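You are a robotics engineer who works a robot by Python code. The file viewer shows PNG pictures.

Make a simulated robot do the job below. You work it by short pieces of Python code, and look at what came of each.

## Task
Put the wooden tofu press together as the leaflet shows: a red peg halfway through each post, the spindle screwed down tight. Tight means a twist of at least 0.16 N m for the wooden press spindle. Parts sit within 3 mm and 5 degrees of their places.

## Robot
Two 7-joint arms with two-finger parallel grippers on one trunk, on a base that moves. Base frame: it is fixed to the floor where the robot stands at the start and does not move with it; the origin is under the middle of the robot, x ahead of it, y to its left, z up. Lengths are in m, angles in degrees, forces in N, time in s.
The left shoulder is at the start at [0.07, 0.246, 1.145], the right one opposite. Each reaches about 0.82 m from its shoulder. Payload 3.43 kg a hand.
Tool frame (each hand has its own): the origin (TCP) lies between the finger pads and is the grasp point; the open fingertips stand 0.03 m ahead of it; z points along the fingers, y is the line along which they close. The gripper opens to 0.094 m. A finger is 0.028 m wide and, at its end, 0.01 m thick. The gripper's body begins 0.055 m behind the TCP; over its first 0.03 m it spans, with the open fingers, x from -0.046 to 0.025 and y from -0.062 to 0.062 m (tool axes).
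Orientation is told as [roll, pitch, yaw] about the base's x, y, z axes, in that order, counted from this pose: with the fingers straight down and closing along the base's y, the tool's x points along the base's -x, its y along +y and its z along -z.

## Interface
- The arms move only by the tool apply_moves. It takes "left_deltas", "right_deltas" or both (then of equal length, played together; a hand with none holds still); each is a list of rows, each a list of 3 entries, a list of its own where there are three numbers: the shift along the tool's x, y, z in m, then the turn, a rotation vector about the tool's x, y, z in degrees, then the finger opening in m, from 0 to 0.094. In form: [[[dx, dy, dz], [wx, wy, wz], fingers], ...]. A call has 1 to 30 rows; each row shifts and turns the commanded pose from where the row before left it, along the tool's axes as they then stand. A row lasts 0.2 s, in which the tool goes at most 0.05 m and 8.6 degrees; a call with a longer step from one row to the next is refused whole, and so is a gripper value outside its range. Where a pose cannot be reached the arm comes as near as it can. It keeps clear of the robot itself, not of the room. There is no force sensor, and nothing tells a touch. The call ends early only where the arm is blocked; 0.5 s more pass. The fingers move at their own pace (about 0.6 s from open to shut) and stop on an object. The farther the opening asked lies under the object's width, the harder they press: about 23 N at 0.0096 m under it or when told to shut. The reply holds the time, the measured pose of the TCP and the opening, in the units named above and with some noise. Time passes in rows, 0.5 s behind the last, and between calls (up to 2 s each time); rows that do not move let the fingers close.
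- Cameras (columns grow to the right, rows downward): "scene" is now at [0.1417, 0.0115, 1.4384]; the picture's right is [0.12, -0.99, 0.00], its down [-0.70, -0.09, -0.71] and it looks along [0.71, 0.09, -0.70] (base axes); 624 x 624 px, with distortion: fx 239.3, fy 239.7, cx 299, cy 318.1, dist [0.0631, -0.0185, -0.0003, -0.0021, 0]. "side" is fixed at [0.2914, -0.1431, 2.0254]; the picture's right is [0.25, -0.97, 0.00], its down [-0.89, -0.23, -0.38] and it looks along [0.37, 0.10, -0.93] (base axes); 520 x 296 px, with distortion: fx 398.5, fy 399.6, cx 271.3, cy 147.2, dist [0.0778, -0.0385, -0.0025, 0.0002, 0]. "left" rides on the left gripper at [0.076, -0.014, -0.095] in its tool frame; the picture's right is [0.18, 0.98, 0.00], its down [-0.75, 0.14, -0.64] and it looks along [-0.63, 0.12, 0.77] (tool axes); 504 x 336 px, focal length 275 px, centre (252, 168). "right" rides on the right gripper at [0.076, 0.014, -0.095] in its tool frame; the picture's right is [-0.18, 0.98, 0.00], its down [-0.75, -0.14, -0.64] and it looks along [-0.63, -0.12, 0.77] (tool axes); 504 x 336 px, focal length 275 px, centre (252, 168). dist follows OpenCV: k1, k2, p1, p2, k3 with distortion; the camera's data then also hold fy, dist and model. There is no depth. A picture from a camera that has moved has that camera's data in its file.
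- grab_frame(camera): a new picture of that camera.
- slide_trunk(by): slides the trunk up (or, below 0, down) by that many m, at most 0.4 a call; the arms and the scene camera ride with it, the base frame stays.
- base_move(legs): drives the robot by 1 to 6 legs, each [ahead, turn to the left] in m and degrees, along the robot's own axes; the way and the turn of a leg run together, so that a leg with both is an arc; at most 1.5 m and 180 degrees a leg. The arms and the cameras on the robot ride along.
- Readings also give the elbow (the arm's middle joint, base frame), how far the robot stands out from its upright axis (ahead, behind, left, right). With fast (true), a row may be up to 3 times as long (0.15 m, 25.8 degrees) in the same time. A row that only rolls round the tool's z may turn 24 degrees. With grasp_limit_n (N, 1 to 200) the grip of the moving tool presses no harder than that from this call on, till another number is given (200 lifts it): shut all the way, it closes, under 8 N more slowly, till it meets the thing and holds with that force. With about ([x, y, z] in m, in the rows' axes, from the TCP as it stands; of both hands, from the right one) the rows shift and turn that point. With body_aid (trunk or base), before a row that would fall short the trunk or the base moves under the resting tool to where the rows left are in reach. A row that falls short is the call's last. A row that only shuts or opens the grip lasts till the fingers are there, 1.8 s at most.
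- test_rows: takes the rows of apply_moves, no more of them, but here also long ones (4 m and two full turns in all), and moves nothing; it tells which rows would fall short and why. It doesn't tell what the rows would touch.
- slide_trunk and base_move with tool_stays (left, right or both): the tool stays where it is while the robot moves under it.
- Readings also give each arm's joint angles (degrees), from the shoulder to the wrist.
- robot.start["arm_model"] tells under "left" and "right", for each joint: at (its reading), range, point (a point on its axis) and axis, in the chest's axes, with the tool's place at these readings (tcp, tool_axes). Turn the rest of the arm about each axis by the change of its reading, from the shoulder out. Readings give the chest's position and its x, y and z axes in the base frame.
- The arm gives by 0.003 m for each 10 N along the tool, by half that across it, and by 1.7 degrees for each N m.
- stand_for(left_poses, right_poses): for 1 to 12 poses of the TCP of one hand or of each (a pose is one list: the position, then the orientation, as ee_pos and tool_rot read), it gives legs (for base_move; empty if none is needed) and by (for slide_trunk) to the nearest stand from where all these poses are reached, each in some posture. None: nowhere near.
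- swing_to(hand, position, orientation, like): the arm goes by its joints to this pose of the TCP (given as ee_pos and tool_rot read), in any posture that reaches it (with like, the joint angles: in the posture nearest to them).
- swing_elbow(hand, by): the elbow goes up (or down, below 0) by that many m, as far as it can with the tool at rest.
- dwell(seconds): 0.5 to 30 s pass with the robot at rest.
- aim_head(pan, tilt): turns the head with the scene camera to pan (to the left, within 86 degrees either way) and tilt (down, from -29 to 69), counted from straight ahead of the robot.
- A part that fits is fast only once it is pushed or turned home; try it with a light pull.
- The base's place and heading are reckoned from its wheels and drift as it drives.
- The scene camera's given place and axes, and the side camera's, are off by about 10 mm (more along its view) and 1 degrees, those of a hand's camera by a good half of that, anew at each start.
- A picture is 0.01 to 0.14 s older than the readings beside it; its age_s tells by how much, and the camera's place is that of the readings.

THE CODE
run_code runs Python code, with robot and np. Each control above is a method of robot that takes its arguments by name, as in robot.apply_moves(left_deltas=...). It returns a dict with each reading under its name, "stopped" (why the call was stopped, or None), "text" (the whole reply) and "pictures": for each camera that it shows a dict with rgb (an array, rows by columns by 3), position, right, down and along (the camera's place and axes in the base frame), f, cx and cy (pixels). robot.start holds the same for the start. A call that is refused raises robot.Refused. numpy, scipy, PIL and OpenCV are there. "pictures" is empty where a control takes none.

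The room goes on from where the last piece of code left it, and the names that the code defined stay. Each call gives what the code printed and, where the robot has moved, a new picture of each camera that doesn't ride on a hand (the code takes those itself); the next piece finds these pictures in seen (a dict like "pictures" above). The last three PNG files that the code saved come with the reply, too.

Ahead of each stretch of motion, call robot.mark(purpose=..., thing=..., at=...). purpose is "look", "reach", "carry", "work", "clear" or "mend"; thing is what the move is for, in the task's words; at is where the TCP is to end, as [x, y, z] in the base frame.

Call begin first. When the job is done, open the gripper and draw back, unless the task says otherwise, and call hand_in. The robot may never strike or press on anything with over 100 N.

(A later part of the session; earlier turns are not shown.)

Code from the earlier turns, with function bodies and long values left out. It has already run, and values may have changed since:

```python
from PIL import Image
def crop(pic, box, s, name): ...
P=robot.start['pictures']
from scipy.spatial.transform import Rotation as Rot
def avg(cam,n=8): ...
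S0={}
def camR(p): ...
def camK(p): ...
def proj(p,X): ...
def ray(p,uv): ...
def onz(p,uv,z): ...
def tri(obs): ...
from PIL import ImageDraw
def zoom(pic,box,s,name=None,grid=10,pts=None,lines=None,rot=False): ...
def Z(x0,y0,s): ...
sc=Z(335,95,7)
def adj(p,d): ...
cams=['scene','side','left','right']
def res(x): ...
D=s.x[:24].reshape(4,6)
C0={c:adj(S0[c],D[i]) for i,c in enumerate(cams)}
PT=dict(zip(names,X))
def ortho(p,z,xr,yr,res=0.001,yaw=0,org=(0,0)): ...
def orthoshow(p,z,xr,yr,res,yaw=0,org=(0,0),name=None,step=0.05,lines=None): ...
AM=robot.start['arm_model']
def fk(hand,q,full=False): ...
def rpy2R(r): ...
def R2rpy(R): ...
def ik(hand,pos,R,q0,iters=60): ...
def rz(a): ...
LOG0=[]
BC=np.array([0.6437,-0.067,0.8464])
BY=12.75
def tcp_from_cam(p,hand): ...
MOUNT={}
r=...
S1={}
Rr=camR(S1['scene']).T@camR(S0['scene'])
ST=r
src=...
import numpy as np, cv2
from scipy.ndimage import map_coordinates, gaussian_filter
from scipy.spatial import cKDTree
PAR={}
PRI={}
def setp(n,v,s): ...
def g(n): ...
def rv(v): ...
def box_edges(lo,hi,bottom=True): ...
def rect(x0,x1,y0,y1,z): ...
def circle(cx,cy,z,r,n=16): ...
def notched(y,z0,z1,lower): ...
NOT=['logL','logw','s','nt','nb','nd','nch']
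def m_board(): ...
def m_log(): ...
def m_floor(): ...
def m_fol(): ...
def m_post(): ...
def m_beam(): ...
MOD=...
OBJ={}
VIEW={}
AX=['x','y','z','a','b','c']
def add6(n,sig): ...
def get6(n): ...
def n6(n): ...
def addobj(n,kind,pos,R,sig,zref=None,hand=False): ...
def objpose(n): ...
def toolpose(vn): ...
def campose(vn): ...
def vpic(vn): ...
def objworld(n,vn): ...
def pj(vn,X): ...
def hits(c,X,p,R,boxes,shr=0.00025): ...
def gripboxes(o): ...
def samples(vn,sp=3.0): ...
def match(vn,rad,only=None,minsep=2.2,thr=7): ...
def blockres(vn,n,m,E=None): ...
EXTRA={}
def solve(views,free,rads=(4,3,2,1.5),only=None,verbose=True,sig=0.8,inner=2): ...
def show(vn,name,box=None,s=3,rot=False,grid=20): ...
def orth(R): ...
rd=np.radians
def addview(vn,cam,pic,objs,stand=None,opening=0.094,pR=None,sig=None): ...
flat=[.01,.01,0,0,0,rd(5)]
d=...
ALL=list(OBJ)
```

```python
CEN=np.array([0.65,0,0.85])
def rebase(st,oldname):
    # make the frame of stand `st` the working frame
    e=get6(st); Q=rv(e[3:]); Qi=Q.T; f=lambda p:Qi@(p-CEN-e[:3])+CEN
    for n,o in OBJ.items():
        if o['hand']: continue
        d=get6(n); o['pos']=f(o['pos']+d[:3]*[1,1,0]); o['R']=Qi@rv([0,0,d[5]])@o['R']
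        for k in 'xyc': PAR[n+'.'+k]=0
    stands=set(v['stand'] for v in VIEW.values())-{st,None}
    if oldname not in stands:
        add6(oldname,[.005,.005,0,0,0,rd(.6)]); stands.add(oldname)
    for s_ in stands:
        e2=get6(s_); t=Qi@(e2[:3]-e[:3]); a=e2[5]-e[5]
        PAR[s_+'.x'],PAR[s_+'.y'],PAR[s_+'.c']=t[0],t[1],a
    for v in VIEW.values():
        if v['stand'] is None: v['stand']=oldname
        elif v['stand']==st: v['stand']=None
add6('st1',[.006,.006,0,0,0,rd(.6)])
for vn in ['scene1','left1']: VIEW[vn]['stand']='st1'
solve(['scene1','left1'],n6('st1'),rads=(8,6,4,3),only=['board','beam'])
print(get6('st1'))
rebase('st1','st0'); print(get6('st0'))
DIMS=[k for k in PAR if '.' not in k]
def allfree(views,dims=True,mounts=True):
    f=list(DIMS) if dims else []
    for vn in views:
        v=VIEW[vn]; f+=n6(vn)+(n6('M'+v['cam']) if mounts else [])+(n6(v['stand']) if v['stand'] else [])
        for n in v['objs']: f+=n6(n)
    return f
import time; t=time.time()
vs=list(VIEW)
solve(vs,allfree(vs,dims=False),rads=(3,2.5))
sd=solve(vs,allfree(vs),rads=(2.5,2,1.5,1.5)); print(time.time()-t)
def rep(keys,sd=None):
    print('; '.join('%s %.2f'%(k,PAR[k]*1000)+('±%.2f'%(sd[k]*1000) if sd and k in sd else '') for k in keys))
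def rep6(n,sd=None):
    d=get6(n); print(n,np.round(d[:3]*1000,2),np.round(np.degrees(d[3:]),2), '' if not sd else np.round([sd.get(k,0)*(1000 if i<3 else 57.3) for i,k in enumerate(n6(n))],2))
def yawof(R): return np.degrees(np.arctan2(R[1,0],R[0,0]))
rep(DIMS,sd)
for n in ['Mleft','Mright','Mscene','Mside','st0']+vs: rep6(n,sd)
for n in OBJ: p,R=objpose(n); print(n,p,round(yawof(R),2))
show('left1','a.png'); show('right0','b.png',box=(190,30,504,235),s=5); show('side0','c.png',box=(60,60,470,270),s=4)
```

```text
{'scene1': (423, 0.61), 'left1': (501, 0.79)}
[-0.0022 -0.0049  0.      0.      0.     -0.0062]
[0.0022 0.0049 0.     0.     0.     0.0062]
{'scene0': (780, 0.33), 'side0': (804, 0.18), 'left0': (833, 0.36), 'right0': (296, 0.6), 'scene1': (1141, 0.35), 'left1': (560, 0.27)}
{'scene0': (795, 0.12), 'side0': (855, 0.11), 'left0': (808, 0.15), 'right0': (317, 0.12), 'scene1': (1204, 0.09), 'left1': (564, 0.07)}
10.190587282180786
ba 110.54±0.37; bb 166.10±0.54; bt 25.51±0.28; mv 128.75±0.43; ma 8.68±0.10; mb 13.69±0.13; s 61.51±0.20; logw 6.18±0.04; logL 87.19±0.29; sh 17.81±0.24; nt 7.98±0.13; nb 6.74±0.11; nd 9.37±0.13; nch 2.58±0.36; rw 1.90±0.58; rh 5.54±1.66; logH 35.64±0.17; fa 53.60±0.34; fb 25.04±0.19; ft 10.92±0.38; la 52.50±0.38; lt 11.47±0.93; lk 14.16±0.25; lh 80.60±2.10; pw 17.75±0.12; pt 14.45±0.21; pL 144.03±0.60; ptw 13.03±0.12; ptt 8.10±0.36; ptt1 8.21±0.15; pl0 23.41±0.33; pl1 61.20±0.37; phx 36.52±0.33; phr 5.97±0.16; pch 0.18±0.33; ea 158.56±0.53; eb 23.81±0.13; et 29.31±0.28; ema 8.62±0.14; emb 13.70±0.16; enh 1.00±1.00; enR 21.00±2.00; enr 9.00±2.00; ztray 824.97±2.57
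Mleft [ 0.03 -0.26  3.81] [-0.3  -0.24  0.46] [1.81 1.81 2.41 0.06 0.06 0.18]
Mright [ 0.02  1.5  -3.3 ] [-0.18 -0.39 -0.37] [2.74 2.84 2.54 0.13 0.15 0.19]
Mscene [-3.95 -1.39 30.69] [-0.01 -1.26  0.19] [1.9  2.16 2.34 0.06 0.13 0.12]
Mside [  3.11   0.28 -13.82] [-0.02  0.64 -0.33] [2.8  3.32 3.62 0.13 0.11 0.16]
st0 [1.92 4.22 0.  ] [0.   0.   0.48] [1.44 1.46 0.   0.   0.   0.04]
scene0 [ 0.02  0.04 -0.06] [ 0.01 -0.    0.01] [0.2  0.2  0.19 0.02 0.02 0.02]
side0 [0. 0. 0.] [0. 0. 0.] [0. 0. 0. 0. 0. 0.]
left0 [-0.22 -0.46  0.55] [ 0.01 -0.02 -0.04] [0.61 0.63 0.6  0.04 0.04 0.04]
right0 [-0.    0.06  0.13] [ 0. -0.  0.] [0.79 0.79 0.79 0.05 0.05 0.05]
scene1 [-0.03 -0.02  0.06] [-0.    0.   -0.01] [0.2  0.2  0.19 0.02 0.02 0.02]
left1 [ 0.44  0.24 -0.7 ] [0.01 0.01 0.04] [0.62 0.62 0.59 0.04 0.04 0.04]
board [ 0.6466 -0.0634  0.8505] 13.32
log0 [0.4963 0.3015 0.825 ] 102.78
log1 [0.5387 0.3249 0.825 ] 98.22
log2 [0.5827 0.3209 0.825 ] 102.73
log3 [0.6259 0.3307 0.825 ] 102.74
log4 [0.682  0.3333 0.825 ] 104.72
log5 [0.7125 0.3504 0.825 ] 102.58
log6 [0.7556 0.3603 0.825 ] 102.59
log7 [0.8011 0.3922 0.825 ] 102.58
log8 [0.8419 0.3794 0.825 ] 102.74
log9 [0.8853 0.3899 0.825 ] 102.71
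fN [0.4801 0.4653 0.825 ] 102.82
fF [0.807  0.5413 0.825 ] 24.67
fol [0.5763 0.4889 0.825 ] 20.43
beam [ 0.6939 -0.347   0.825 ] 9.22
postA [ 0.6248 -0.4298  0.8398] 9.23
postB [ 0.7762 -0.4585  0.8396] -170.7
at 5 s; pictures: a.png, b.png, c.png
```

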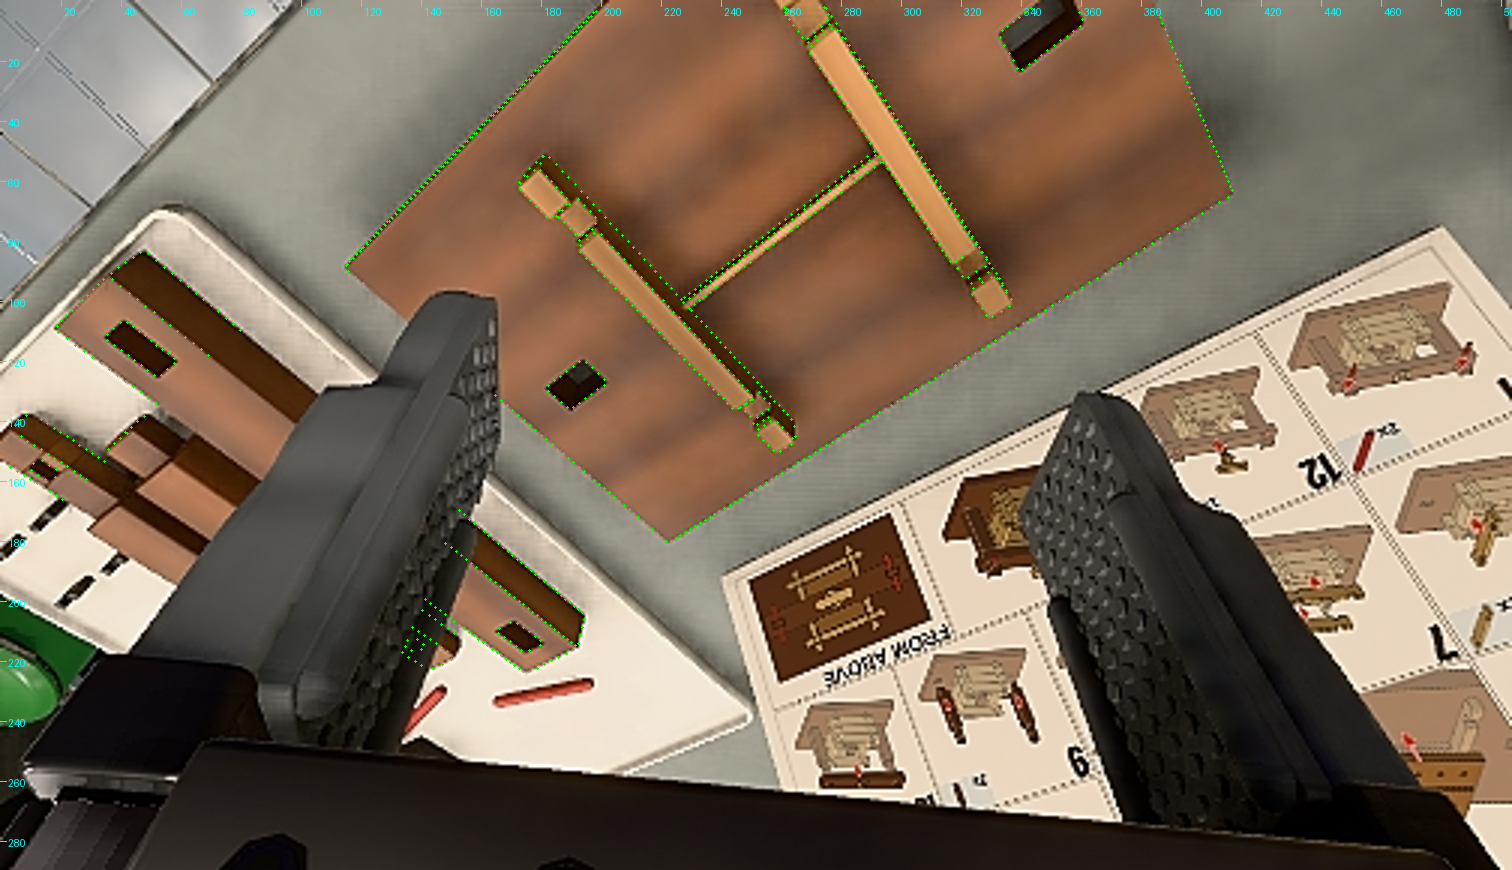

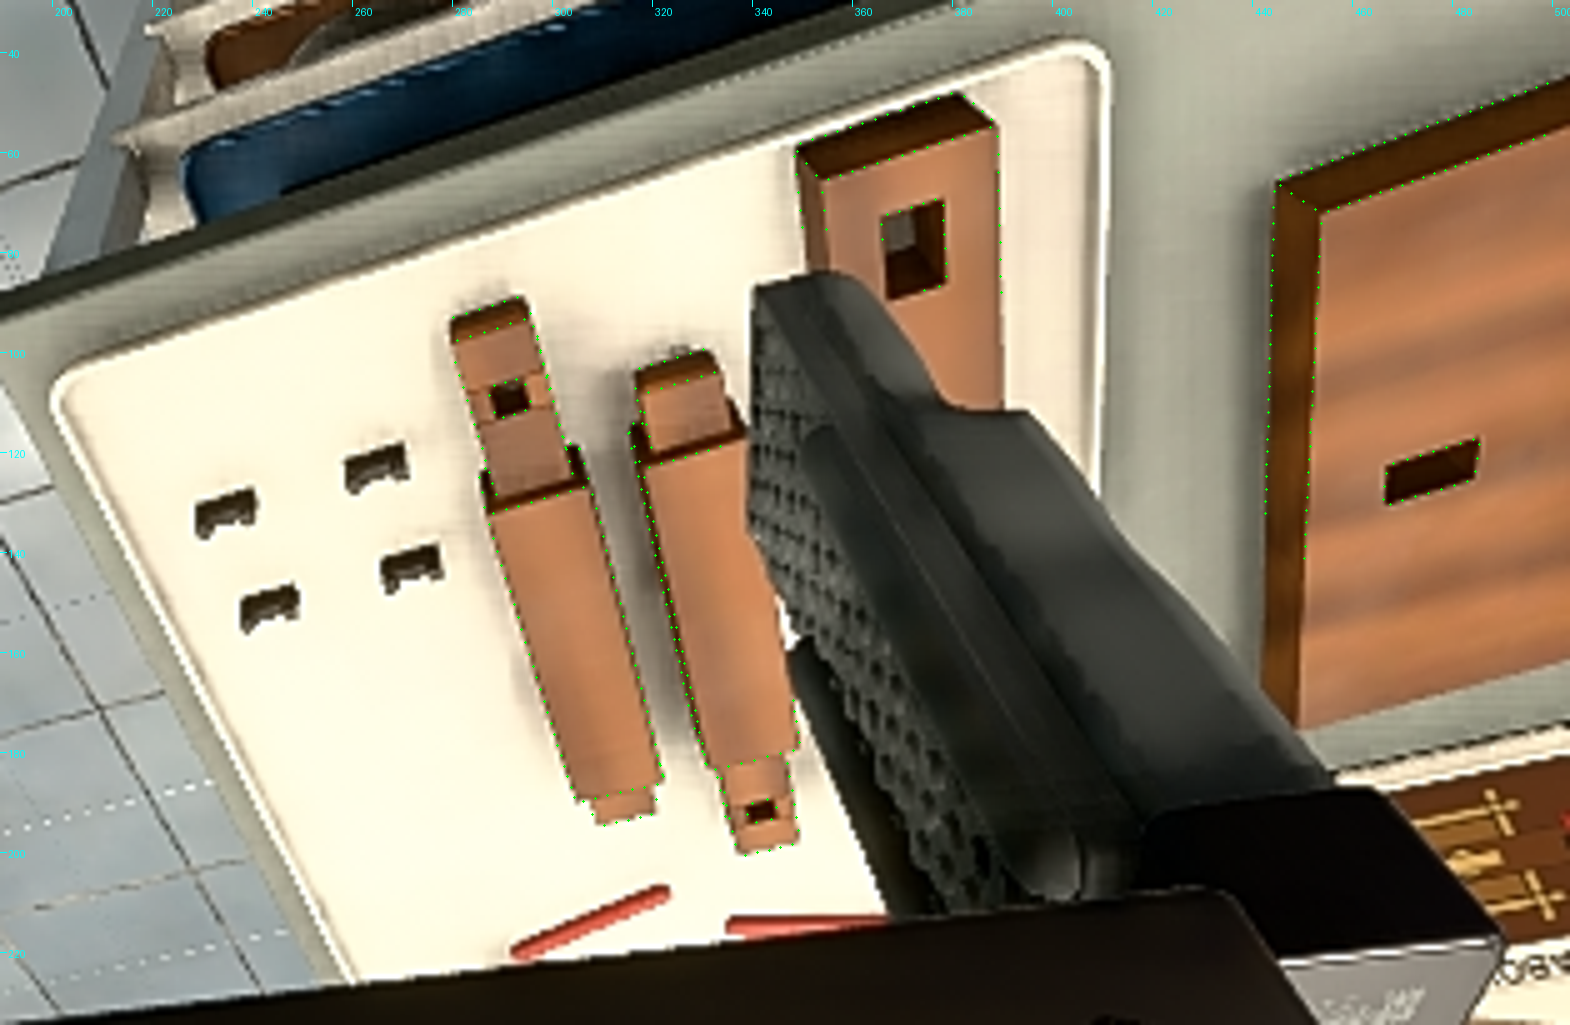

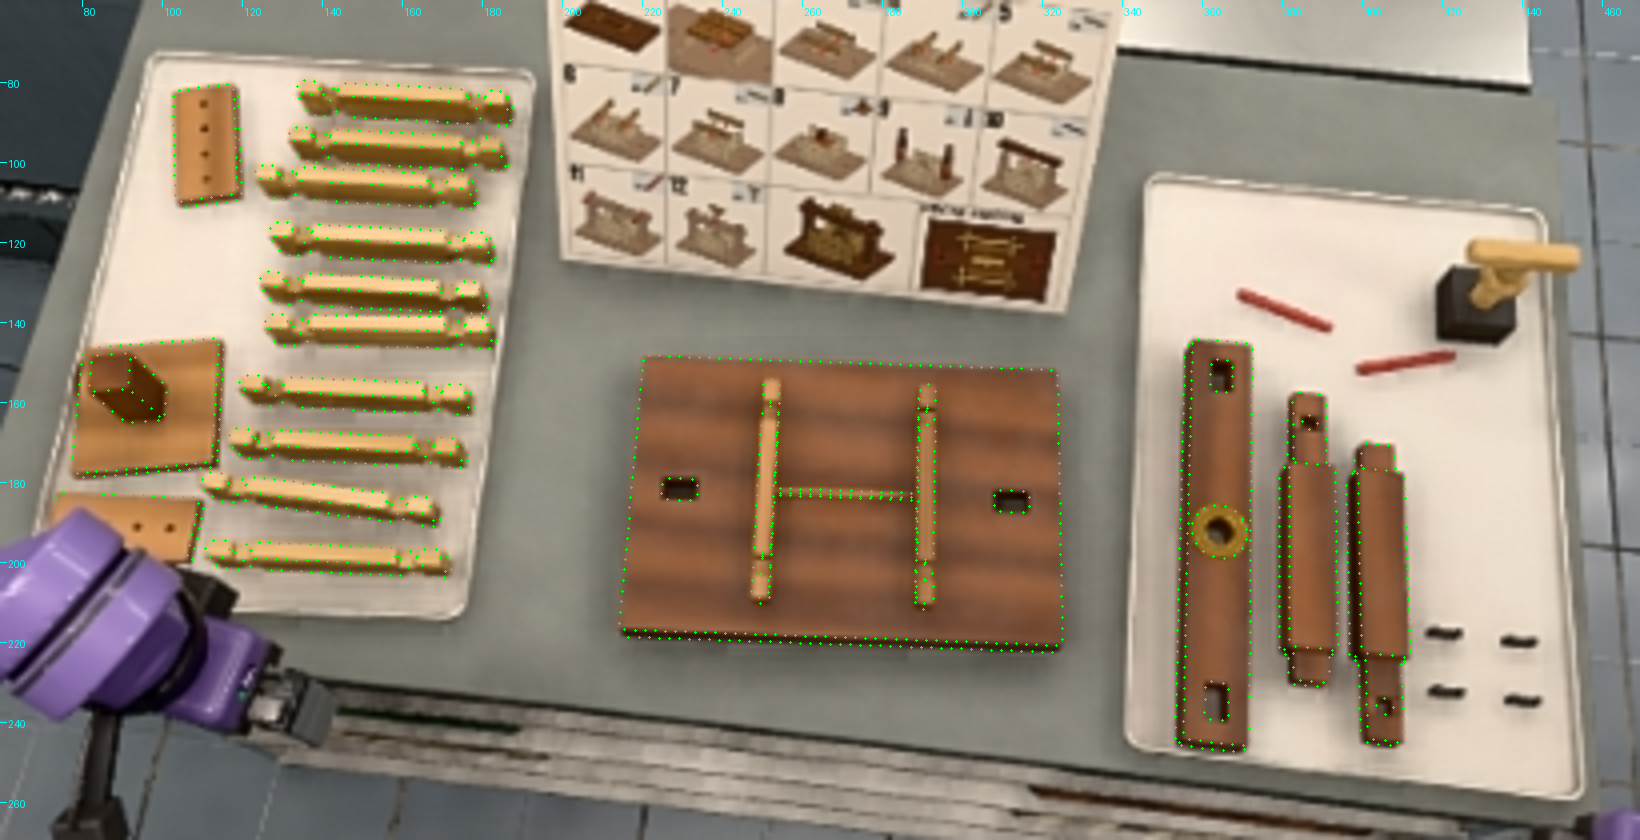

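```python
def pj_tool(hand,X):
    m=get6('M'+hand); mp,mR=MOUNT[hand]; Y=(np.atleast_2d(X)-(mp+m[:3]))@(rv(m[3:])@mR)
    return np.c_[274.8*Y[:,0]/Y[:,2]+252,274.8*Y[:,1]/Y[:,2]+168]
def bright(im,gam=0.55): return (255*(im/255.)**gam).astype(np.uint8)
tips=np.array([[x,y,0.03] for y in(-.047,.047) for x in (.014,-.014)])
print(pj_tool('left',tips),pj_tool('right',tips))
def side_by(ims,name):
    W=sum(i.width for i in ims); H=max(i.height for i in ims); o=Image.new('RGB',(W,H)); x=0
    for i in ims: o.paste(i,(x,0)); x+=i.width
    o.save(name)
im=bright(S1['left']['rgb'])
side_by([zoom(im,(115,85,185,185),10,pts=pj_tool('left',tips)),zoom(im,(330,115,410,215),10,pts=pj_tool('left',tips))],'a.png')
im=bright(S0['right']['rgb'])
side_by([zoom(im,(105,105,185,205),10,pts=pj_tool('right',tips)),zoom(im,(325,72,405,172),10,pts=pj_tool('right',tips))],'b.png')
im=bright(S0['left']['rgb'])
side_by([zoom(im,(115,85,185,185),10,pts=pj_tool('left',tips)),zoom(im,(330,115,410,215),10,pts=pj_tool('left',tips))],'c.png')
```

```text
[[158.6606  90.9782]
 [160.7539 140.0202]
 [348.847  121.6209]
 [329.2302 163.7793]] [[155.1575 115.1125]
 [174.2383 156.512 ]
 [337.4418  84.32  ]
 [336.4273 132.2276]]
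at 5 s; pictures: a.png, b.png, c.png
```

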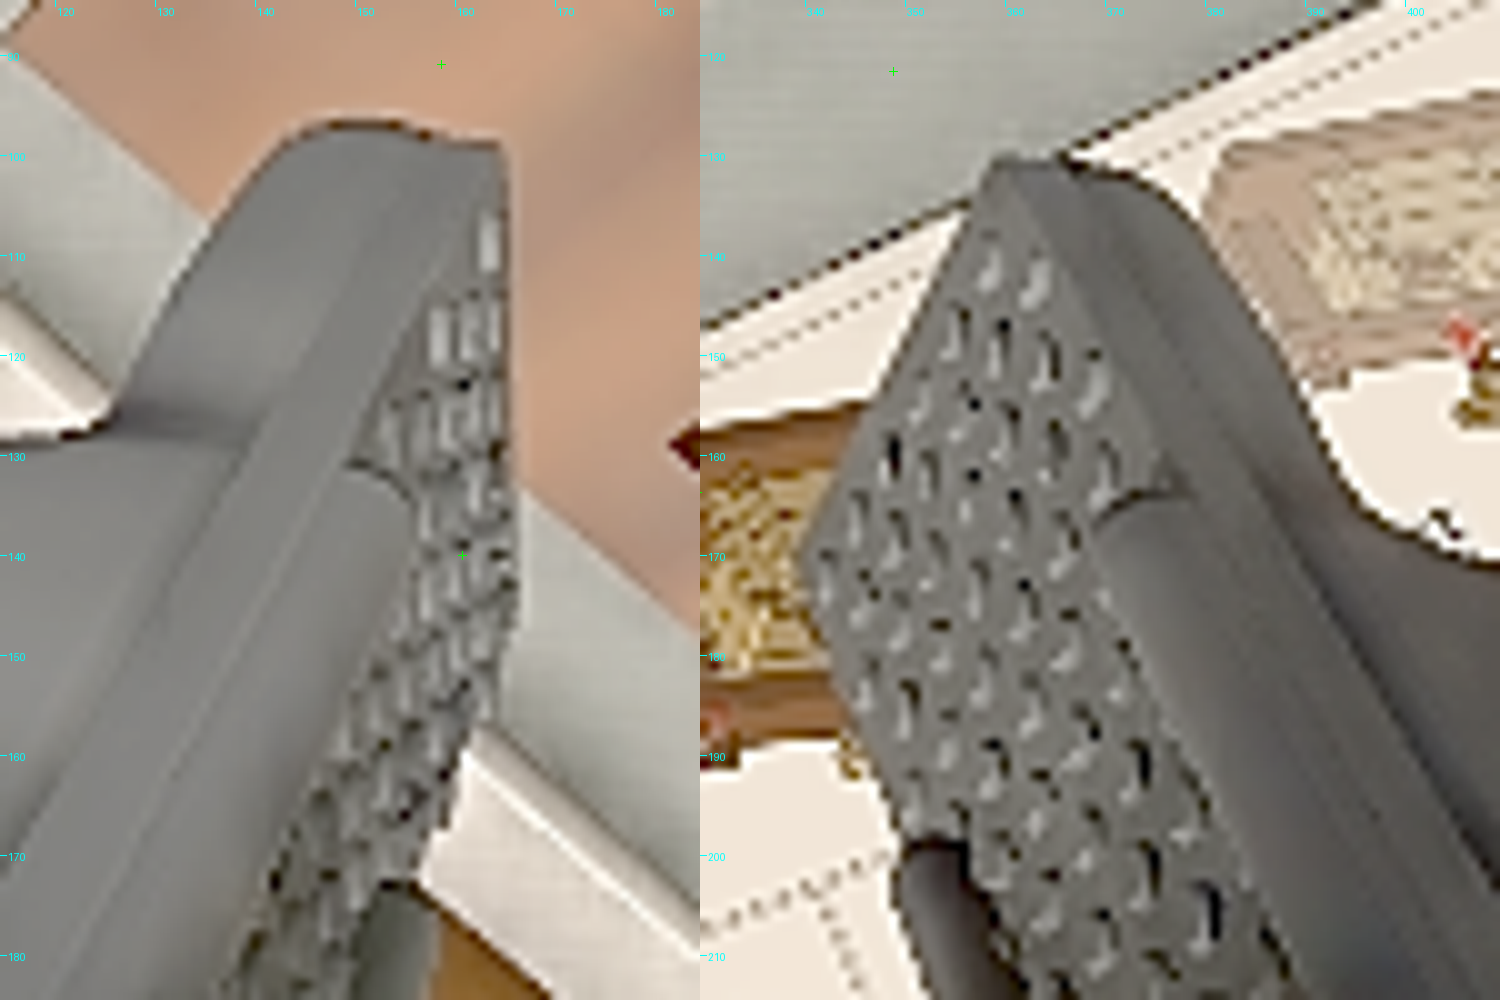

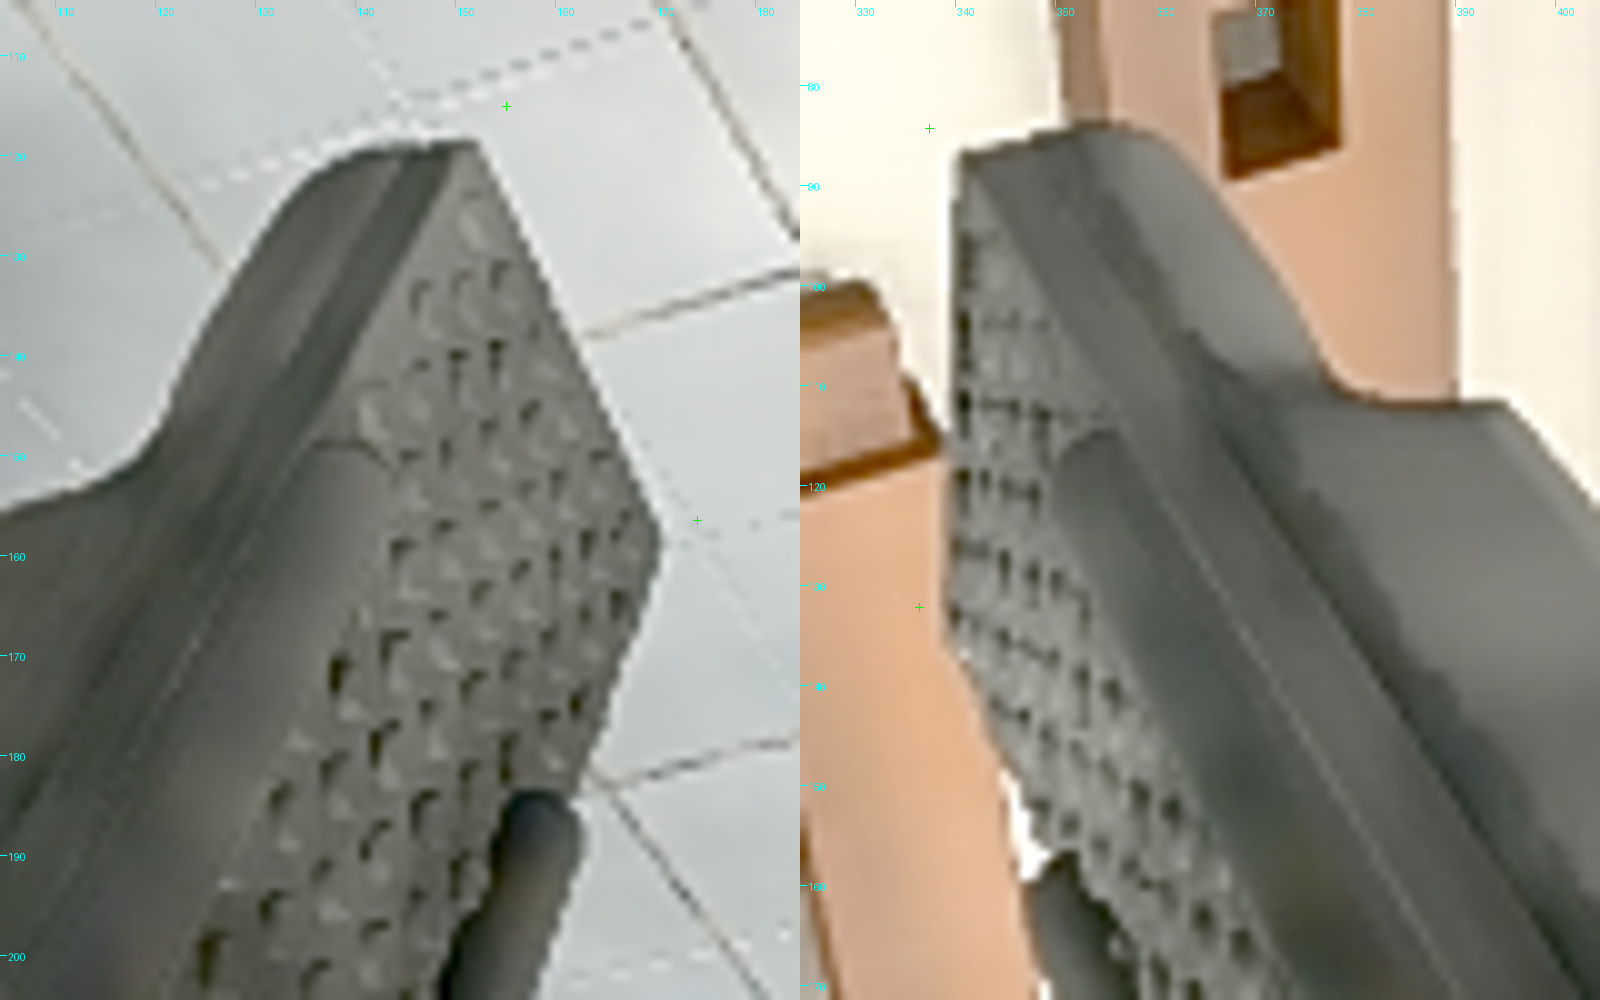

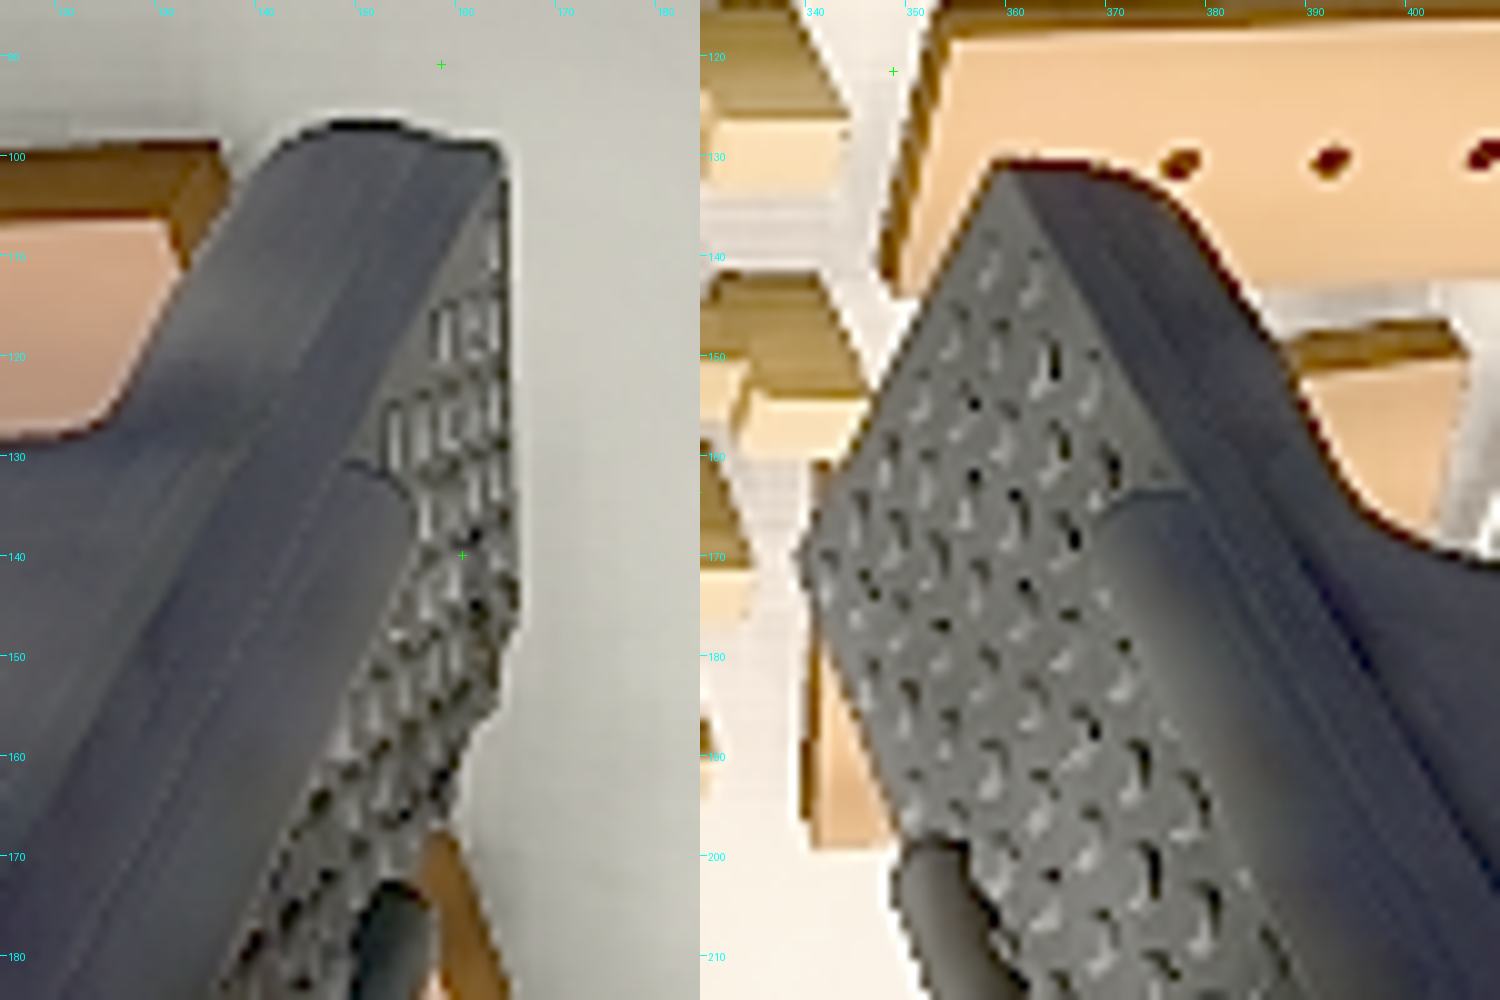

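```python
setp('tipx',.0135,.001); setp('tipy',0,.0007); setp('tipz',.03,.0003)
TIPS={'left':[(.094,[(164.9,99.0),(166.3,146.5),(359.0,130.3),(339.0,170.0)])],'right':[(.094,[(152.0,118.5),(170.6,158.5),(340.0,86.7),(338.7,135.5)])]}
def tippts(o): return np.array([[x*g('tipx'),y*(o/2+g('tipy')),g('tipz')] for y in(-1,1) for x in (1,-1)])
def tipres(h):
    out=[]
    for o,uv in TIPS[h]:
        for a,b in zip(pj_tool(h,tippts(o)),uv):
            if b is not None: out+=list((a-np.array(b))/0.5)
    return np.array(out)
for h in ['left','right']: EXTRA['tip'+h]=((lambda h=h:tipres(h)),n6('M'+h)+['tipx','tipy','tipz'])
DIMS+=['tipx','tipy','tipz']
for k,v in [('logH',.036),('bt',.025),('ft',.011),('lt',.011),('lh',.08),('pw',.0178),('pt',.0145),('et',.029),('pl0',.0234),('pl1',.061)]: PRI[k]=(v,PRI[k][1])
sd=solve(vs,allfree(vs),rads=(2,1.5))
rep(DIMS,sd)
for n in ['Mleft','Mright','Mscene','Mside','st0']: rep6(n,sd)
print(tipres('left')*.5,tipres('right')*.5)
print('leaflet',[tri([(vpic('scene0'),a),(vpic('side0'),b)])[0] for a,b in [((267.3,219.8),(195.3,37.3)),((395.5,217.2),(342,52.5)),((272,309.5),(200,124.3)),((388.5,307.2),(326,137.5))]])
from scipy.spatial.transform import Slerp
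CMD={}; OPEN={'left':.094,'right':.094}; LOGM=[]
def readpose(r,h): return np.array(r[h+'_ee_pos']),rpy2R(r[h+'_tool_rot'])
def campose_tool(pic,h):
    mp,mR=MOUNT[h]; R=camR(pic).T@mR.T; return pic['position']-R@mp,R
for h in ['left','right']:
    p1,R1=readpose(ST,h); p2,R2=campose_tool(S1[h],h); CMD[h]=((p1+p2)/2,R2)
def down(yaw): return rpy2R([0,0,yaw])
def W(p,R=None,o=None,v=.045,b=.03,w=8.0): return dict(p=None if p is None else np.array(p,float),R=R,o=o,v=v,b=b,w=w)
def plan(h,wps,start=None,ease=True):
    p0,R0_=start or CMD[h]; Ps=[p0];Rs=[R0_];Os=[OPEN[h]]
    for w in wps:
        Ps.append(Ps[-1] if w['p'] is None else w['p']); Rs.append(Rs[-1] if w['R'] is None else w['R']); Os.append(Os[-1] if w['o'] is None else w['o'])
    n=len(wps); sl=Slerp(np.arange(n+1),Rot.from_matrix(np.array(Rs))); Ps=np.array(Ps)
    K=200; s=np.linspace(0,n,n*K+1); Pd=np.stack([np.interp(s,np.arange(n+1),Ps[:,k]) for k in range(3)],1)
    L=np.linalg.norm(np.diff(Ps,axis=0),axis=1)
    for i in range(1,n):
        b=wps[i-1]['b']
        if b<=0 or L[i-1]<1e-6 or L[i]<1e-6: continue
        a0=min(.5,b/L[i-1]); a1=min(.5,b/L[i]); A=Ps[i]+(Ps[i-1]-Ps[i])*a0; B=Ps[i]+(Ps[i+1]-Ps[i])*a1
        m=(s>=i-a0)&(s<=i+a1); t=np.interp(s[m],[i-a0,i,i+a1],[0,.5,1])[:,None]
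        Pd[m]=(1-t)**2*A+2*t*(1-t)*Ps[i]+t*t*B
    Rd=sl(s); seg=np.minimum((s[:-1]+1e-9).astype(int),n-1)
    dp=np.linalg.norm(np.diff(Pd,axis=0),axis=1); da=np.degrees((Rd[:-1].inv()*Rd[1:]).magnitude())
    dt=np.maximum(np.maximum(dp/np.array([w['v'] for w in wps])[seg],da/np.array([w['w'] for w in wps])[seg]),1e-7)
    T=np.r_[0,np.cumsum(dt)]; tot=T[-1]
    N=max(1,int(np.ceil(tot+(1.0 if ease and tot>1.5 else 0)-1e-6)))
    wt=np.ones(N)
    if ease and N>=3: wt[0]=wt[-1]=.5
    tt=np.cumsum(wt)/wt.sum()*tot; ss=np.clip(np.interp(tt,T,s),0,n); ss[-1]=n
    out=[]
    for x in ss:
        i=min(int(np.ceil(x-1e-9)),n); p=np.array([np.interp(x,s,Pd[:,k]) for k in range(3)])
        out.append((p,sl(x).as_matrix(),float(np.interp(x,np.arange(n+1),Os)) if False else Os[max(i,1)]))
    return out
def torows(h,poses,start=None):
    p,R=start or CMD[h]; rows=[]
    for q,Q,o in poses:
        rows.append([[float(x) for x in R.T@(q-p)],[float(x) for x in np.degrees(Rot.from_matrix(R.T@Q).as_rotvec())],float(o)]); p,R=q,Q
    return rows
def test(h,poses):
    out=[]
    rows=torows(h,poses)
    if len(rows)>30:
        k=int(np.ceil(len(poses)/30)); rows=torows(h,poses[::-1][::k][::-1])
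    r=robot.test_rows(**{h+'_deltas':rows}); print(len(poses),'rows:',r['text']); return r
def run(h,poses,quiet=False,**kw):
    global ST
    for i in range(0,len(poses),30):
        ch=poses[i:i+30]; r=robot.apply_moves(**{h+'_deltas':torows(h,ch)},**kw); ST=r
        CMD[h]=(ch[-1][0],ch[-1][1]); OPEN[h]=ch[-1][2]
        p,R=readpose(r,h); e=(p-CMD[h][0])*1000; a=np.degrees(Rot.from_matrix(R@CMD[h][1].T).as_rotvec())
        LOGM.append((h,CMD[h],p,R,r['clock']))
        if not quiet or r['stopped']: print('t',r['clock'],h,p,'err mm',e.round(1),'deg',a.round(2),'open',r[h+'_opening'],'q',r[h+'_joint angles'],'chest z',r['chest position'][2],'STOP: %s'%r['stopped'] if r['stopped'] else '')
        if r['stopped']: print(r['text']); raise RuntimeError('stopped')
    return r
def hold(h,o,n=1): return [(CMD[h][0],CMD[h][1],o)]*n
def chestT(r=None):
    r=r or ST; return np.array(r['chest position']),orth(np.array(r['chest axes']).T)
def simq(h,poses,q=None,dz=0,every=3):
    c,Rc=chestT(); c=c+[0,0,dz]; q=np.array(ST[h+'_joint angles'] if q is None else q)
    for i,(p,R,o) in enumerate(poses):
        q,e=ik(h,Rc.T@(p-c),Rc.T@R,q)
        if i%every==0 or i==len(poses)-1 or e>1e-3: print(i,p.round(3),q.round(0),round(e,4),'elbow',(Rc@fk(h,q,True)[2][3]+c).round(2))
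    return q
p,R=objpose('fF'); print(p,yawof(R))
ps=plan('left',[W([0.66,0.25,1.05],down(-5),.066,b=.15),W([p[0],p[1],0.94],down(yawof(R)))])
test('left',ps); simq('left',ps)
```

```text
{'scene0': (798, 0.13), 'side0': (857, 0.12), 'left0': (890, 0.14), 'right0': (319, 0.12), 'scene1': (1204, 0.09), 'left1': (592, 0.07)}
ba 110.12±0.23; bb 165.48±0.32; bt 25.46±0.27; mv 128.28±0.26; ma 8.65±0.10; mb 13.64±0.12; s 61.28±0.12; logw 6.16±0.04; logL 86.89±0.18; sh 17.78±0.20; nt 7.97±0.12; nb 6.72±0.11; nd 9.31±0.13; nch 2.61±0.36; rw 1.88±0.58; rh 5.52±1.66; logH 35.52±0.14; fa 53.41±0.22; fb 24.91±0.17; ft 11.00±0.35; la 52.41±0.27; lt 12.42±0.67; lk 14.11±0.24; lh 81.60±1.92; pw 17.67±0.11; pt 14.43±0.19; pL 143.46±0.45; ptw 12.98±0.10; ptt 8.00±0.21; ptt1 8.19±0.15; pl0 23.64±0.32; pl1 61.12±0.32; phx 36.45±0.30; phr 5.94±0.16; pch 0.34±0.31; ea 157.95±0.31; eb 23.72±0.10; et 29.27±0.26; ema 8.57±0.14; emb 13.64±0.16; enh 1.00±1.00; enR 21.00±2.00; enr 9.00±2.00; ztray 822.01±1.58; tipx 13.52±0.17; tipy 0.35±0.49; tipz 29.93±0.30
Mleft [ 0.71 -4.72  8.37] [-0.32 -0.26  0.34] [0.81 0.29 1.24 0.05 0.05 0.08]
Mright [-0.93  1.75  0.76] [-0.08 -0.36 -0.47] [0.82 0.42 1.34 0.12 0.13 0.09]
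Mscene [-0.54  2.42 34.34] [-0.01 -1.35  0.11] [0.82 0.88 1.47 0.06 0.06 0.05]
Mside [ 5.68  3.69 -6.9 ] [-0.01  0.59 -0.44] [2.05 2.69 1.83 0.13 0.09 0.07]
st0 [0.18 3.92 0.  ] [0.   0.   0.47] [0.69 0.69 0.   0.   0.   0.04]
[ 0.0886 -0.0526 -0.1131 -0.1842  0.1396 -0.3052 -0.3857  0.482 ] [-0.2382 -0.1312  0.333   0.5236  0.0536  0.5697 -0.0388 -1.0065]
leaflet [array([0.9332, 0.241 , 1.0836]), array([ 0.9999, -0.1739,  1.0809]), array([0.7858, 0.2187, 0.8209]), array([ 0.8522, -0.1986,  0.8213])]
[0.8022 0.5371 0.822 ] 24.929073443223523
16 rows: left hand would fall short: row 3, 4, 5, 6, 7, 8, 9, 10, 11, 12, 13, 14, 15, 16 (row 3: joint 1, 7 at its end (1 is at the shoulder); short by 0.009 m and 1.0 degrees; another posture of the arm reaches the last pose; with body_aid the robot looks for a place from which the rows are in reach)
0 [ 0.588 -0.023  1.116] [ 144.   69.   65.  129.   78.  122. -162.] 0.0 elbow [0.58 0.31 1.24]
2 [0.609 0.058 1.096] [ 160.   86.   48.  135.   63.  134. -167.] 0.02 elbow [0.55 0.36 1.18]
3 [0.62  0.099 1.087] [  62.  106.  142.  139.   71.  122. -167.] 0.0233 elbow [0.49 0.4  1.2 ]
4 [0.631 0.14  1.076] [  55.  120.  142.  138.   80.  108. -167.] 0.0262 elbow [0.44 0.41 1.24]
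5 [0.643 0.18  1.066] [  45.  132.  142.  136.   89.   95. -167.] 0.0323 elbow [0.4  0.39 1.29]
6 [0.657 0.219 1.055] [  45.  132.  138.  133.   86.   93. -167.] 0.0491 elbow [0.4  0.39 1.29]
7 [0.671 0.259 1.043] [  44.  134.  133.  129.   85.   88. -167.] 0.0576 elbow [0.39 0.39 1.29]
8 [0.686 0.297 1.03 ] [  43.  135.  128.  124.   85.   84. -167.] 0.0645 elbow [0.39 0.39 1.3 ]
9 [0.703 0.335 1.017] [  41.  134.  124.  118.   85.   80. -167.] 0.0698 elbow [0.4  0.39 1.3 ]
10 [0.72  0.372 1.003] [  40.  132.  121.  112.   85.   77. -167.] 0.0742 elbow [0.41 0.39 1.29]
11 [0.739 0.409 0.989] [  39.  129.  118.  105.   85.   75. -167.] 0.0785 elbow [0.43 0.39 1.28]
12 [0.757 0.445 0.975] [  39.  125.  115.   97.   85.   74. -167.] 0.0828 elbow [0.44 0.4  1.27]
13 [0.775 0.482 0.961] [  39.  121.  113.   90.   85.   73. -167.] 0.0873 elbow [0.45 0.4  1.25]
14 [0.793 0.519 0.947] [  39.  117.  110.   82.   86.   71. -167.] 0.0925 elbow [0.47 0.4  1.24]
15 [0.802 0.537 0.94 ] [  39.  115.  109.   78.   86.   71. -167.] 0.0955 elbow [0.47 0.4  1.23]
at 5 s; pictures: scene, side
```

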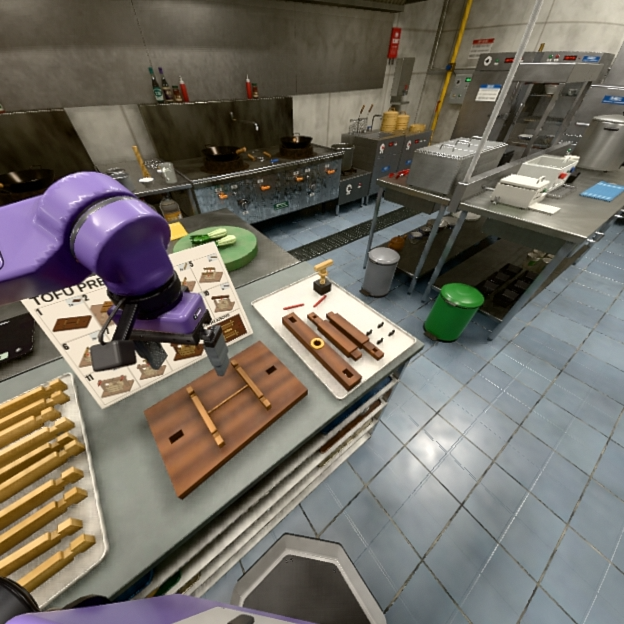

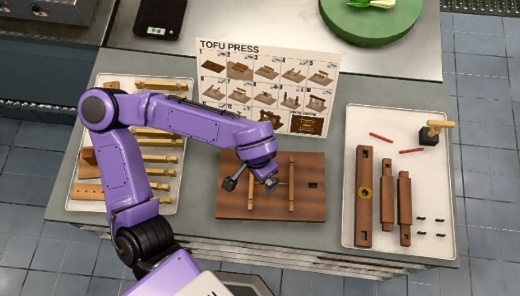

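```python
def rotab(a,ang): return rv(np.array(a)/np.linalg.norm(a)*ang)
def sp2(a1,a2,u,v):
    # rot(a1,t1) rot(a2,t2) u = v
    a1=np.array(a1)/np.linalg.norm(a1); a2=np.array(a2)/np.linalg.norm(a2); c=a1@a2
    al=(c*(a2@u)-a1@v)/(c*c-1); be=(c*(a1@v)-a2@u)/(c*c-1); x=np.cross(a1,a2)
    g2=(u@u-al*al-be*be-2*al*be*c)/(x@x)
    if g2<0: return []
    out=[]
    for s in (1,-1):
        z=al*a1+be*a2+s*np.sqrt(g2)*x; out.append((sp1(a1,z,v),sp1(a2,u,z)))
    return out
def sp1(a,u,v):
    a=np.array(a)/np.linalg.norm(a); u=u-a*(a@u); v=v-a*(a@v); return np.arctan2(a@np.cross(u,v),u@v)
def three(ax,R):
    out=[]; a3=np.array(ax[2])/np.linalg.norm(ax[2])
    for t1,t2 in sp2(ax[0],ax[1],a3,R@a3):
        R3=(rotab(ax[0],t1)@rotab(ax[1],t2)).T@R; u=np.cross(a3,[.3,.5,.8]); out.append((t1,t2,sp1(a3,u,R3@u)))
    return out
def ikall(h,p,R,sw,chest=None):
    # sw: swivel in degrees, 0 = elbow up, + = turned about the shoulder-wrist line
    c,Rc=chest or chestT(); p=Rc.T@(p-c); R=Rc.T@R; m=AM[h]; pt=np.array(m['point']); ax=np.array(m['axis']); at=np.array(m['at']); rg=np.array(m['range'])
    S=pt[1]; Wp=p-0.19*R[:,2]; d=np.linalg.norm(Wp-S)
    qs=np.linspace(10,144,135); key=h+'tab'
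    if key not in AM: AM[key]=np.array([np.linalg.norm(pt[3]+rotab(ax[3],rd(e-at[3]))@(pt[5]-pt[3])-S) for e in qs])
    if d>AM[key][0] or d<AM[key][-1]: return []
    q4=np.interp(-d,-AM[key],qs); R4=rotab(ax[3],rd(q4-at[3])); W0=pt[3]+R4@(pt[5]-pt[3])
    def frame(n,e):
        n=n/np.linalg.norm(n); e=e-n*(n@e); e/=np.linalg.norm(e); return np.c_[n,e,np.cross(n,e)]
    F0=frame(W0-S,pt[3]-S); n=(Wp-S)/d; F1=frame(n,rv(n*rd(sw))@np.array([0,0,1.])); Rs=F1@F0.T
    Rw=(Rs@R4).T@R@np.array(m['tool_axes']); out=[]
    for a in three(ax[:3],Rs):
        for b in three(ax[4:],Rw):
            q=at+np.degrees(np.r_[a,0,b]); q[3]=q4; q=(q+180)%360-180
            mg=np.min(np.minimum(q-rg[:,0],rg[:,1]-q))
            if mg>0: out.append((q,mg,Rc@(S+Rs@(pt[3]-S))+c))
    return out
def showik(h,p,R,sws=(-60,-30,0,30,60),chest=None):
    for sw in sws:
        for q,mg,e in ikall(h,np.array(p),R,sw,chest): print('   sw',sw,q.round(0),'m',round(mg),'elbow',e.round(2))
print('now'); showik('left',*CMD['left'],sws=(-70,0))
for nm,p,y in [('fF',[0.802,0.537,0.86],24.9),('fN',[0.477,0.461,0.86],103),('place',[0.67,-0.06,0.89],103),('place',[0.66,-0.125,0.92],13),('log9',[0.88,0.386,0.87],103),('log3',[0.623,0.327,0.87],103)]:
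    print(nm,y); showik('left',p,down(y),sws=(-30,0,30))
```

```text
now
   sw -70 [ 155.   61.   52.  127.  -18. -112.   93.] m 15 elbow [0.57 0.29 1.29]
   sw -70 [ 155.   61.   52.  127.   89.  112. -160.] m 12 elbow [0.57 0.29 1.29]
   sw -70 [ -25.  119. -128.  127.  -18. -112.   93.] m 17 elbow [0.57 0.29 1.29]
   sw -70 [ -25.  119. -128.  127.   89.  112. -160.] m 12 elbow [0.57 0.29 1.29]
fF 24.9
   sw -30 [ -5. 102. 125.  45. -13. -74.  15.] m 22 elbow [0.54 0.37 1.18]
   sw -30 [ -5. 102. 125.  45. 126.  74. 154.] m 18 elbow [0.54 0.37 1.18]
   sw 0 [140.  70. -48.  45.  19. -71.   3.] m 30 elbow [0.57 0.33 1.19]
   sw 0 [140.  70. -48.  45. 161.  71. 144.] m 3 elbow [0.57 0.33 1.19]
   sw 0 [-40. 110. 132.  45.  19. -71.   3.] m 15 elbow [0.57 0.33 1.19]
   sw 0 [-40. 110. 132.  45. 161.  71. 144.] m 3 elbow [0.57 0.33 1.19]
   sw 30 [116.  62. -54.  45.  54. -74.  -8.] m 43 elbow [0.6  0.3  1.18]
   sw 30 [-64. 118. 126.  45.  54. -74.  -8.] m 2 elbow [0.6  0.3  1.18]
fN 103
   sw 0 [ 11. 144.  71. 123.   6. -22.  39.] m 3 elbow [0.43 0.33 1.36]
   sw 30 [156.  43. -97. 123.  72. -38.  -6.] m 14 elbow [0.55 0.28 1.32]
   sw 30 [ 156.   43.  -97.  123. -128.   38.  154.] m 14 elbow [0.55 0.28 1.32]
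   sw 30 [-24. 137.  83. 123.  72. -38.  -6.] m 10 elbow [0.55 0.28 1.32]
   sw 30 [ -24.  137.   83.  123. -128.   38.  154.] m 10 elbow [0.55 0.28 1.32]
place 103
   sw -30 [142.  28.  12. 118. 116.  44. -15.] m 26 elbow [0.58 0.15 1.33]
   sw 0 [145.   1.  -2. 118.   8. -31. 144.] m 24 elbow [0.52 0.04 1.36]
place 13
   sw -30 [140.  22.  21. 111. -32. -51. 102.] m 30 elbow [0.58 0.11 1.34]
   sw -30 [ 140.   22.   21.  111.  121.   51. -105.] m 30 elbow [0.58 0.11 1.34]
   sw 0 [146.  -4.   5. 111.  10. -40.  65.] m 19 elbow [0.5  0.02 1.37]
log9 103
   sw -30 [141.  67. -18.  56. -16. -70. 112.] m 29 elbow [0.59 0.31 1.21]
   sw -30 [ 141.   67.  -18.   56.  126.   70. -107.] m 29 elbow [0.59 0.31 1.21]
   sw 0 [128.  54. -33.  56.  18. -65.  96.] m 42 elbow [0.61 0.26 1.22]
   sw 0 [ 128.   54.  -33.   56.  162.   65. -120.] m 2 elbow [0.61 0.26 1.22]
   sw 30 [114.  43. -48.  56.  54. -70.  83.] m 54 elbow [0.64 0.21 1.21]
log3 103
   sw -30 [ 21. 139. 103. 127. -53. -38. 128.] m 8 elbow [0.43 0.35 1.33]
   sw -30 [ 21. 139. 103. 127. 107.  38. -71.] m 8 elbow [0.43 0.35 1.33]
   sw 0 [167.  32. -66. 127.   5. -21.  73.] m 3 elbow [0.51 0.25 1.37]
   sw 30 [138.  20. -64. 127.  73. -38.  27.] m 17 elbow [0.58 0.14 1.33]
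at 5 s; pictures: none, as the robot has not moved
```

```python
def jpath(h,q0,q1,n=11):
    c,Rc=chestT()
    for t in np.linspace(0,1,n):
        q=np.array(q0)*(1-t)+np.array(q1)*t; p,R,pts,_=fk(h,q,True); P_=Rc@p+c; R=Rc@R
        print(round(t,2),'tcp',P_.round(3),'z',R[:,2].round(2),'cam',(P_+R@[0.076,0,-0.095]).round(2),'wrist',(Rc@pts[5]+c).round(2),'elbow',(Rc@pts[3]+c).round(2))
pF,RF=objpose('fF'); yF=yawof(RF)
tgt=np.array([pF[0],pF[1],0.94])
sol=ikall('left',tgt,down(yF),15); print([s[0].round(0) for s in sol])
qF=sol[0][0]
jpath('left',ST['left_joint angles'],qF)
```

```text
[array([142.,  59., -64.,  49.,  39., -79.,  -1.]), array([-38., 121., 116.,  49.,  39., -79.,  -1.])]
0.0 tcp [ 0.584 -0.044  1.121] z [-0. -0. -1.] cam [ 0.52 -0.    1.22] wrist [ 0.58 -0.04  1.31] elbow [0.59 0.29 1.26]
0.1 tcp [ 0.68  -0.066  1.078] z [ 0.13 -0.12 -0.99] cam [ 0.6  -0.03  1.16] wrist [ 0.66 -0.04  1.27] elbow [0.59 0.28 1.25]
0.2 tcp [ 0.777 -0.056  1.03 ] z [ 0.29 -0.17 -0.94] cam [ 0.68 -0.04  1.1 ] wrist [ 0.72 -0.02  1.21] elbow [0.59 0.28 1.25]
0.3 tcp [ 0.864 -0.016  0.984] z [ 0.46 -0.17 -0.87] cam [ 0.75 -0.02  1.03] wrist [0.78 0.02 1.15] elbow [0.6  0.28 1.24]
0.4 tcp [0.931 0.048 0.946] z [ 0.6  -0.16 -0.78] cam [0.82 0.03 0.98] wrist [0.82 0.08 1.09] elbow [0.6  0.29 1.24]
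0.5 tcp [0.973 0.124 0.917] z [ 0.69 -0.16 -0.7 ] cam [0.86 0.11 0.94] wrist [0.84 0.15 1.05] elbow [0.6  0.29 1.24]
0.6 tcp [0.988 0.204 0.897] z [ 0.72 -0.19 -0.67] cam [0.87 0.19 0.92] wrist [0.85 0.24 1.02] elbow [0.59 0.29 1.23]
0.7 tcp [0.976 0.286 0.884] z [ 0.66 -0.23 -0.71] cam [0.86 0.28 0.91] wrist [0.85 0.33 1.02] elbow [0.59 0.3  1.23]
0.8 tcp [0.939 0.37  0.882] z [ 0.53 -0.23 -0.82] cam [0.83 0.36 0.93] wrist [0.84 0.41 1.04] elbow [0.59 0.3  1.23]
0.9 tcp [0.879 0.455 0.897] z [ 0.3  -0.15 -0.94] cam [0.78 0.44 0.97] wrist [0.82 0.48 1.08] elbow [0.59 0.3  1.23]
1.0 tcp [0.802 0.537 0.94 ] z [ 0.  0. -1.] cam [0.73 0.51 1.03] wrist [0.8  0.54 1.13] elbow [0.58 0.31 1.24]
at 5 s; pictures: none, as the robot has not moved
```

```python
LF=[np.array(x) for x in [(0.9332,0.241,1.0836),(0.9999,-0.1739,1.0809),(0.7858,0.2187,0.8209),(0.8522,-0.1986,0.8213)]]
LFP=np.array([LF[2]+(LF[0]-LF[2])*a+(LF[3]-LF[2])*b for a in np.linspace(0,1,30) for b in np.linspace(0,1,42)])
LFT=cKDTree(LFP)
def handpts(o=.094,h='left'):
    sg=-1 if h=='left' else 1
    P=[(x,y*(o/2+.01),.03) for x in(-.014,.014) for y in(-1,1)]+[(x,y*(o/2+.022),z) for x in(-.016,.016) for y in(-1,1) for z in(0,-.05)]
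    P+=[(x,y,z) for x in(-.046,.025) for y in(-.062,0,.062) for z in(-.055,-.1)]
    P+=[(.076+x,sg*.014+y,-.095+z) for x in(-.015,.035) for y in(-.025,.025) for z in(-.035,.018)]
    P+=[(x,y,z) for x,y in[(.055,0),(-.055,0),(0,.055),(0,-.055)] for z in(-.14,-.19,-.24)]
    return np.array(P)
HP=handpts(); c,Rc=chestT(); q0=np.array(ST['left_joint angles']); out=[]
for x,y in [(0.6,0),(0.62,0.1),(0.65,0.2),(0.66,0.3),(0.7,0.3),(0.6,0.35),(0.68,0.38),(0.62,0.42),(0.74,0.44),(0.68,0.48)]:
  for z in [0.98,1.02,1.06,1.1]:
    for sw in [-10,10,25,40,55]:
      for q1,mg,e in ikall('left',np.array([x,y,z]),down(15),sw):
        if q1[5]>0 or q1[1]>90 or mg<8: continue
        PP=[];cl=1;zm=2
        for t in np.linspace(0,1,15):
            p,R=fk('left',q0*(1-t)+q1*t); p=Rc@p+c; X=HP@(Rc@R).T+p; PP.append(p)
            cl=min(cl,LFT.query(X)[0].min()); zm=min(zm,X[:,2].min())
        L=np.linalg.norm(np.diff(PP,axis=0),axis=1).sum()+np.linalg.norm(tgt-PP[-1])
        if cl>0.06 and zm>0.935: out.append((round(L,3),x,y,z,sw,round(cl,3),round(zm,3),q1.round(0)))
out.sort(key=lambda a:a[0])
for o in out[:14]: print(o)
```

```text
at 5 s; pictures: none, as the robot has not moved
```

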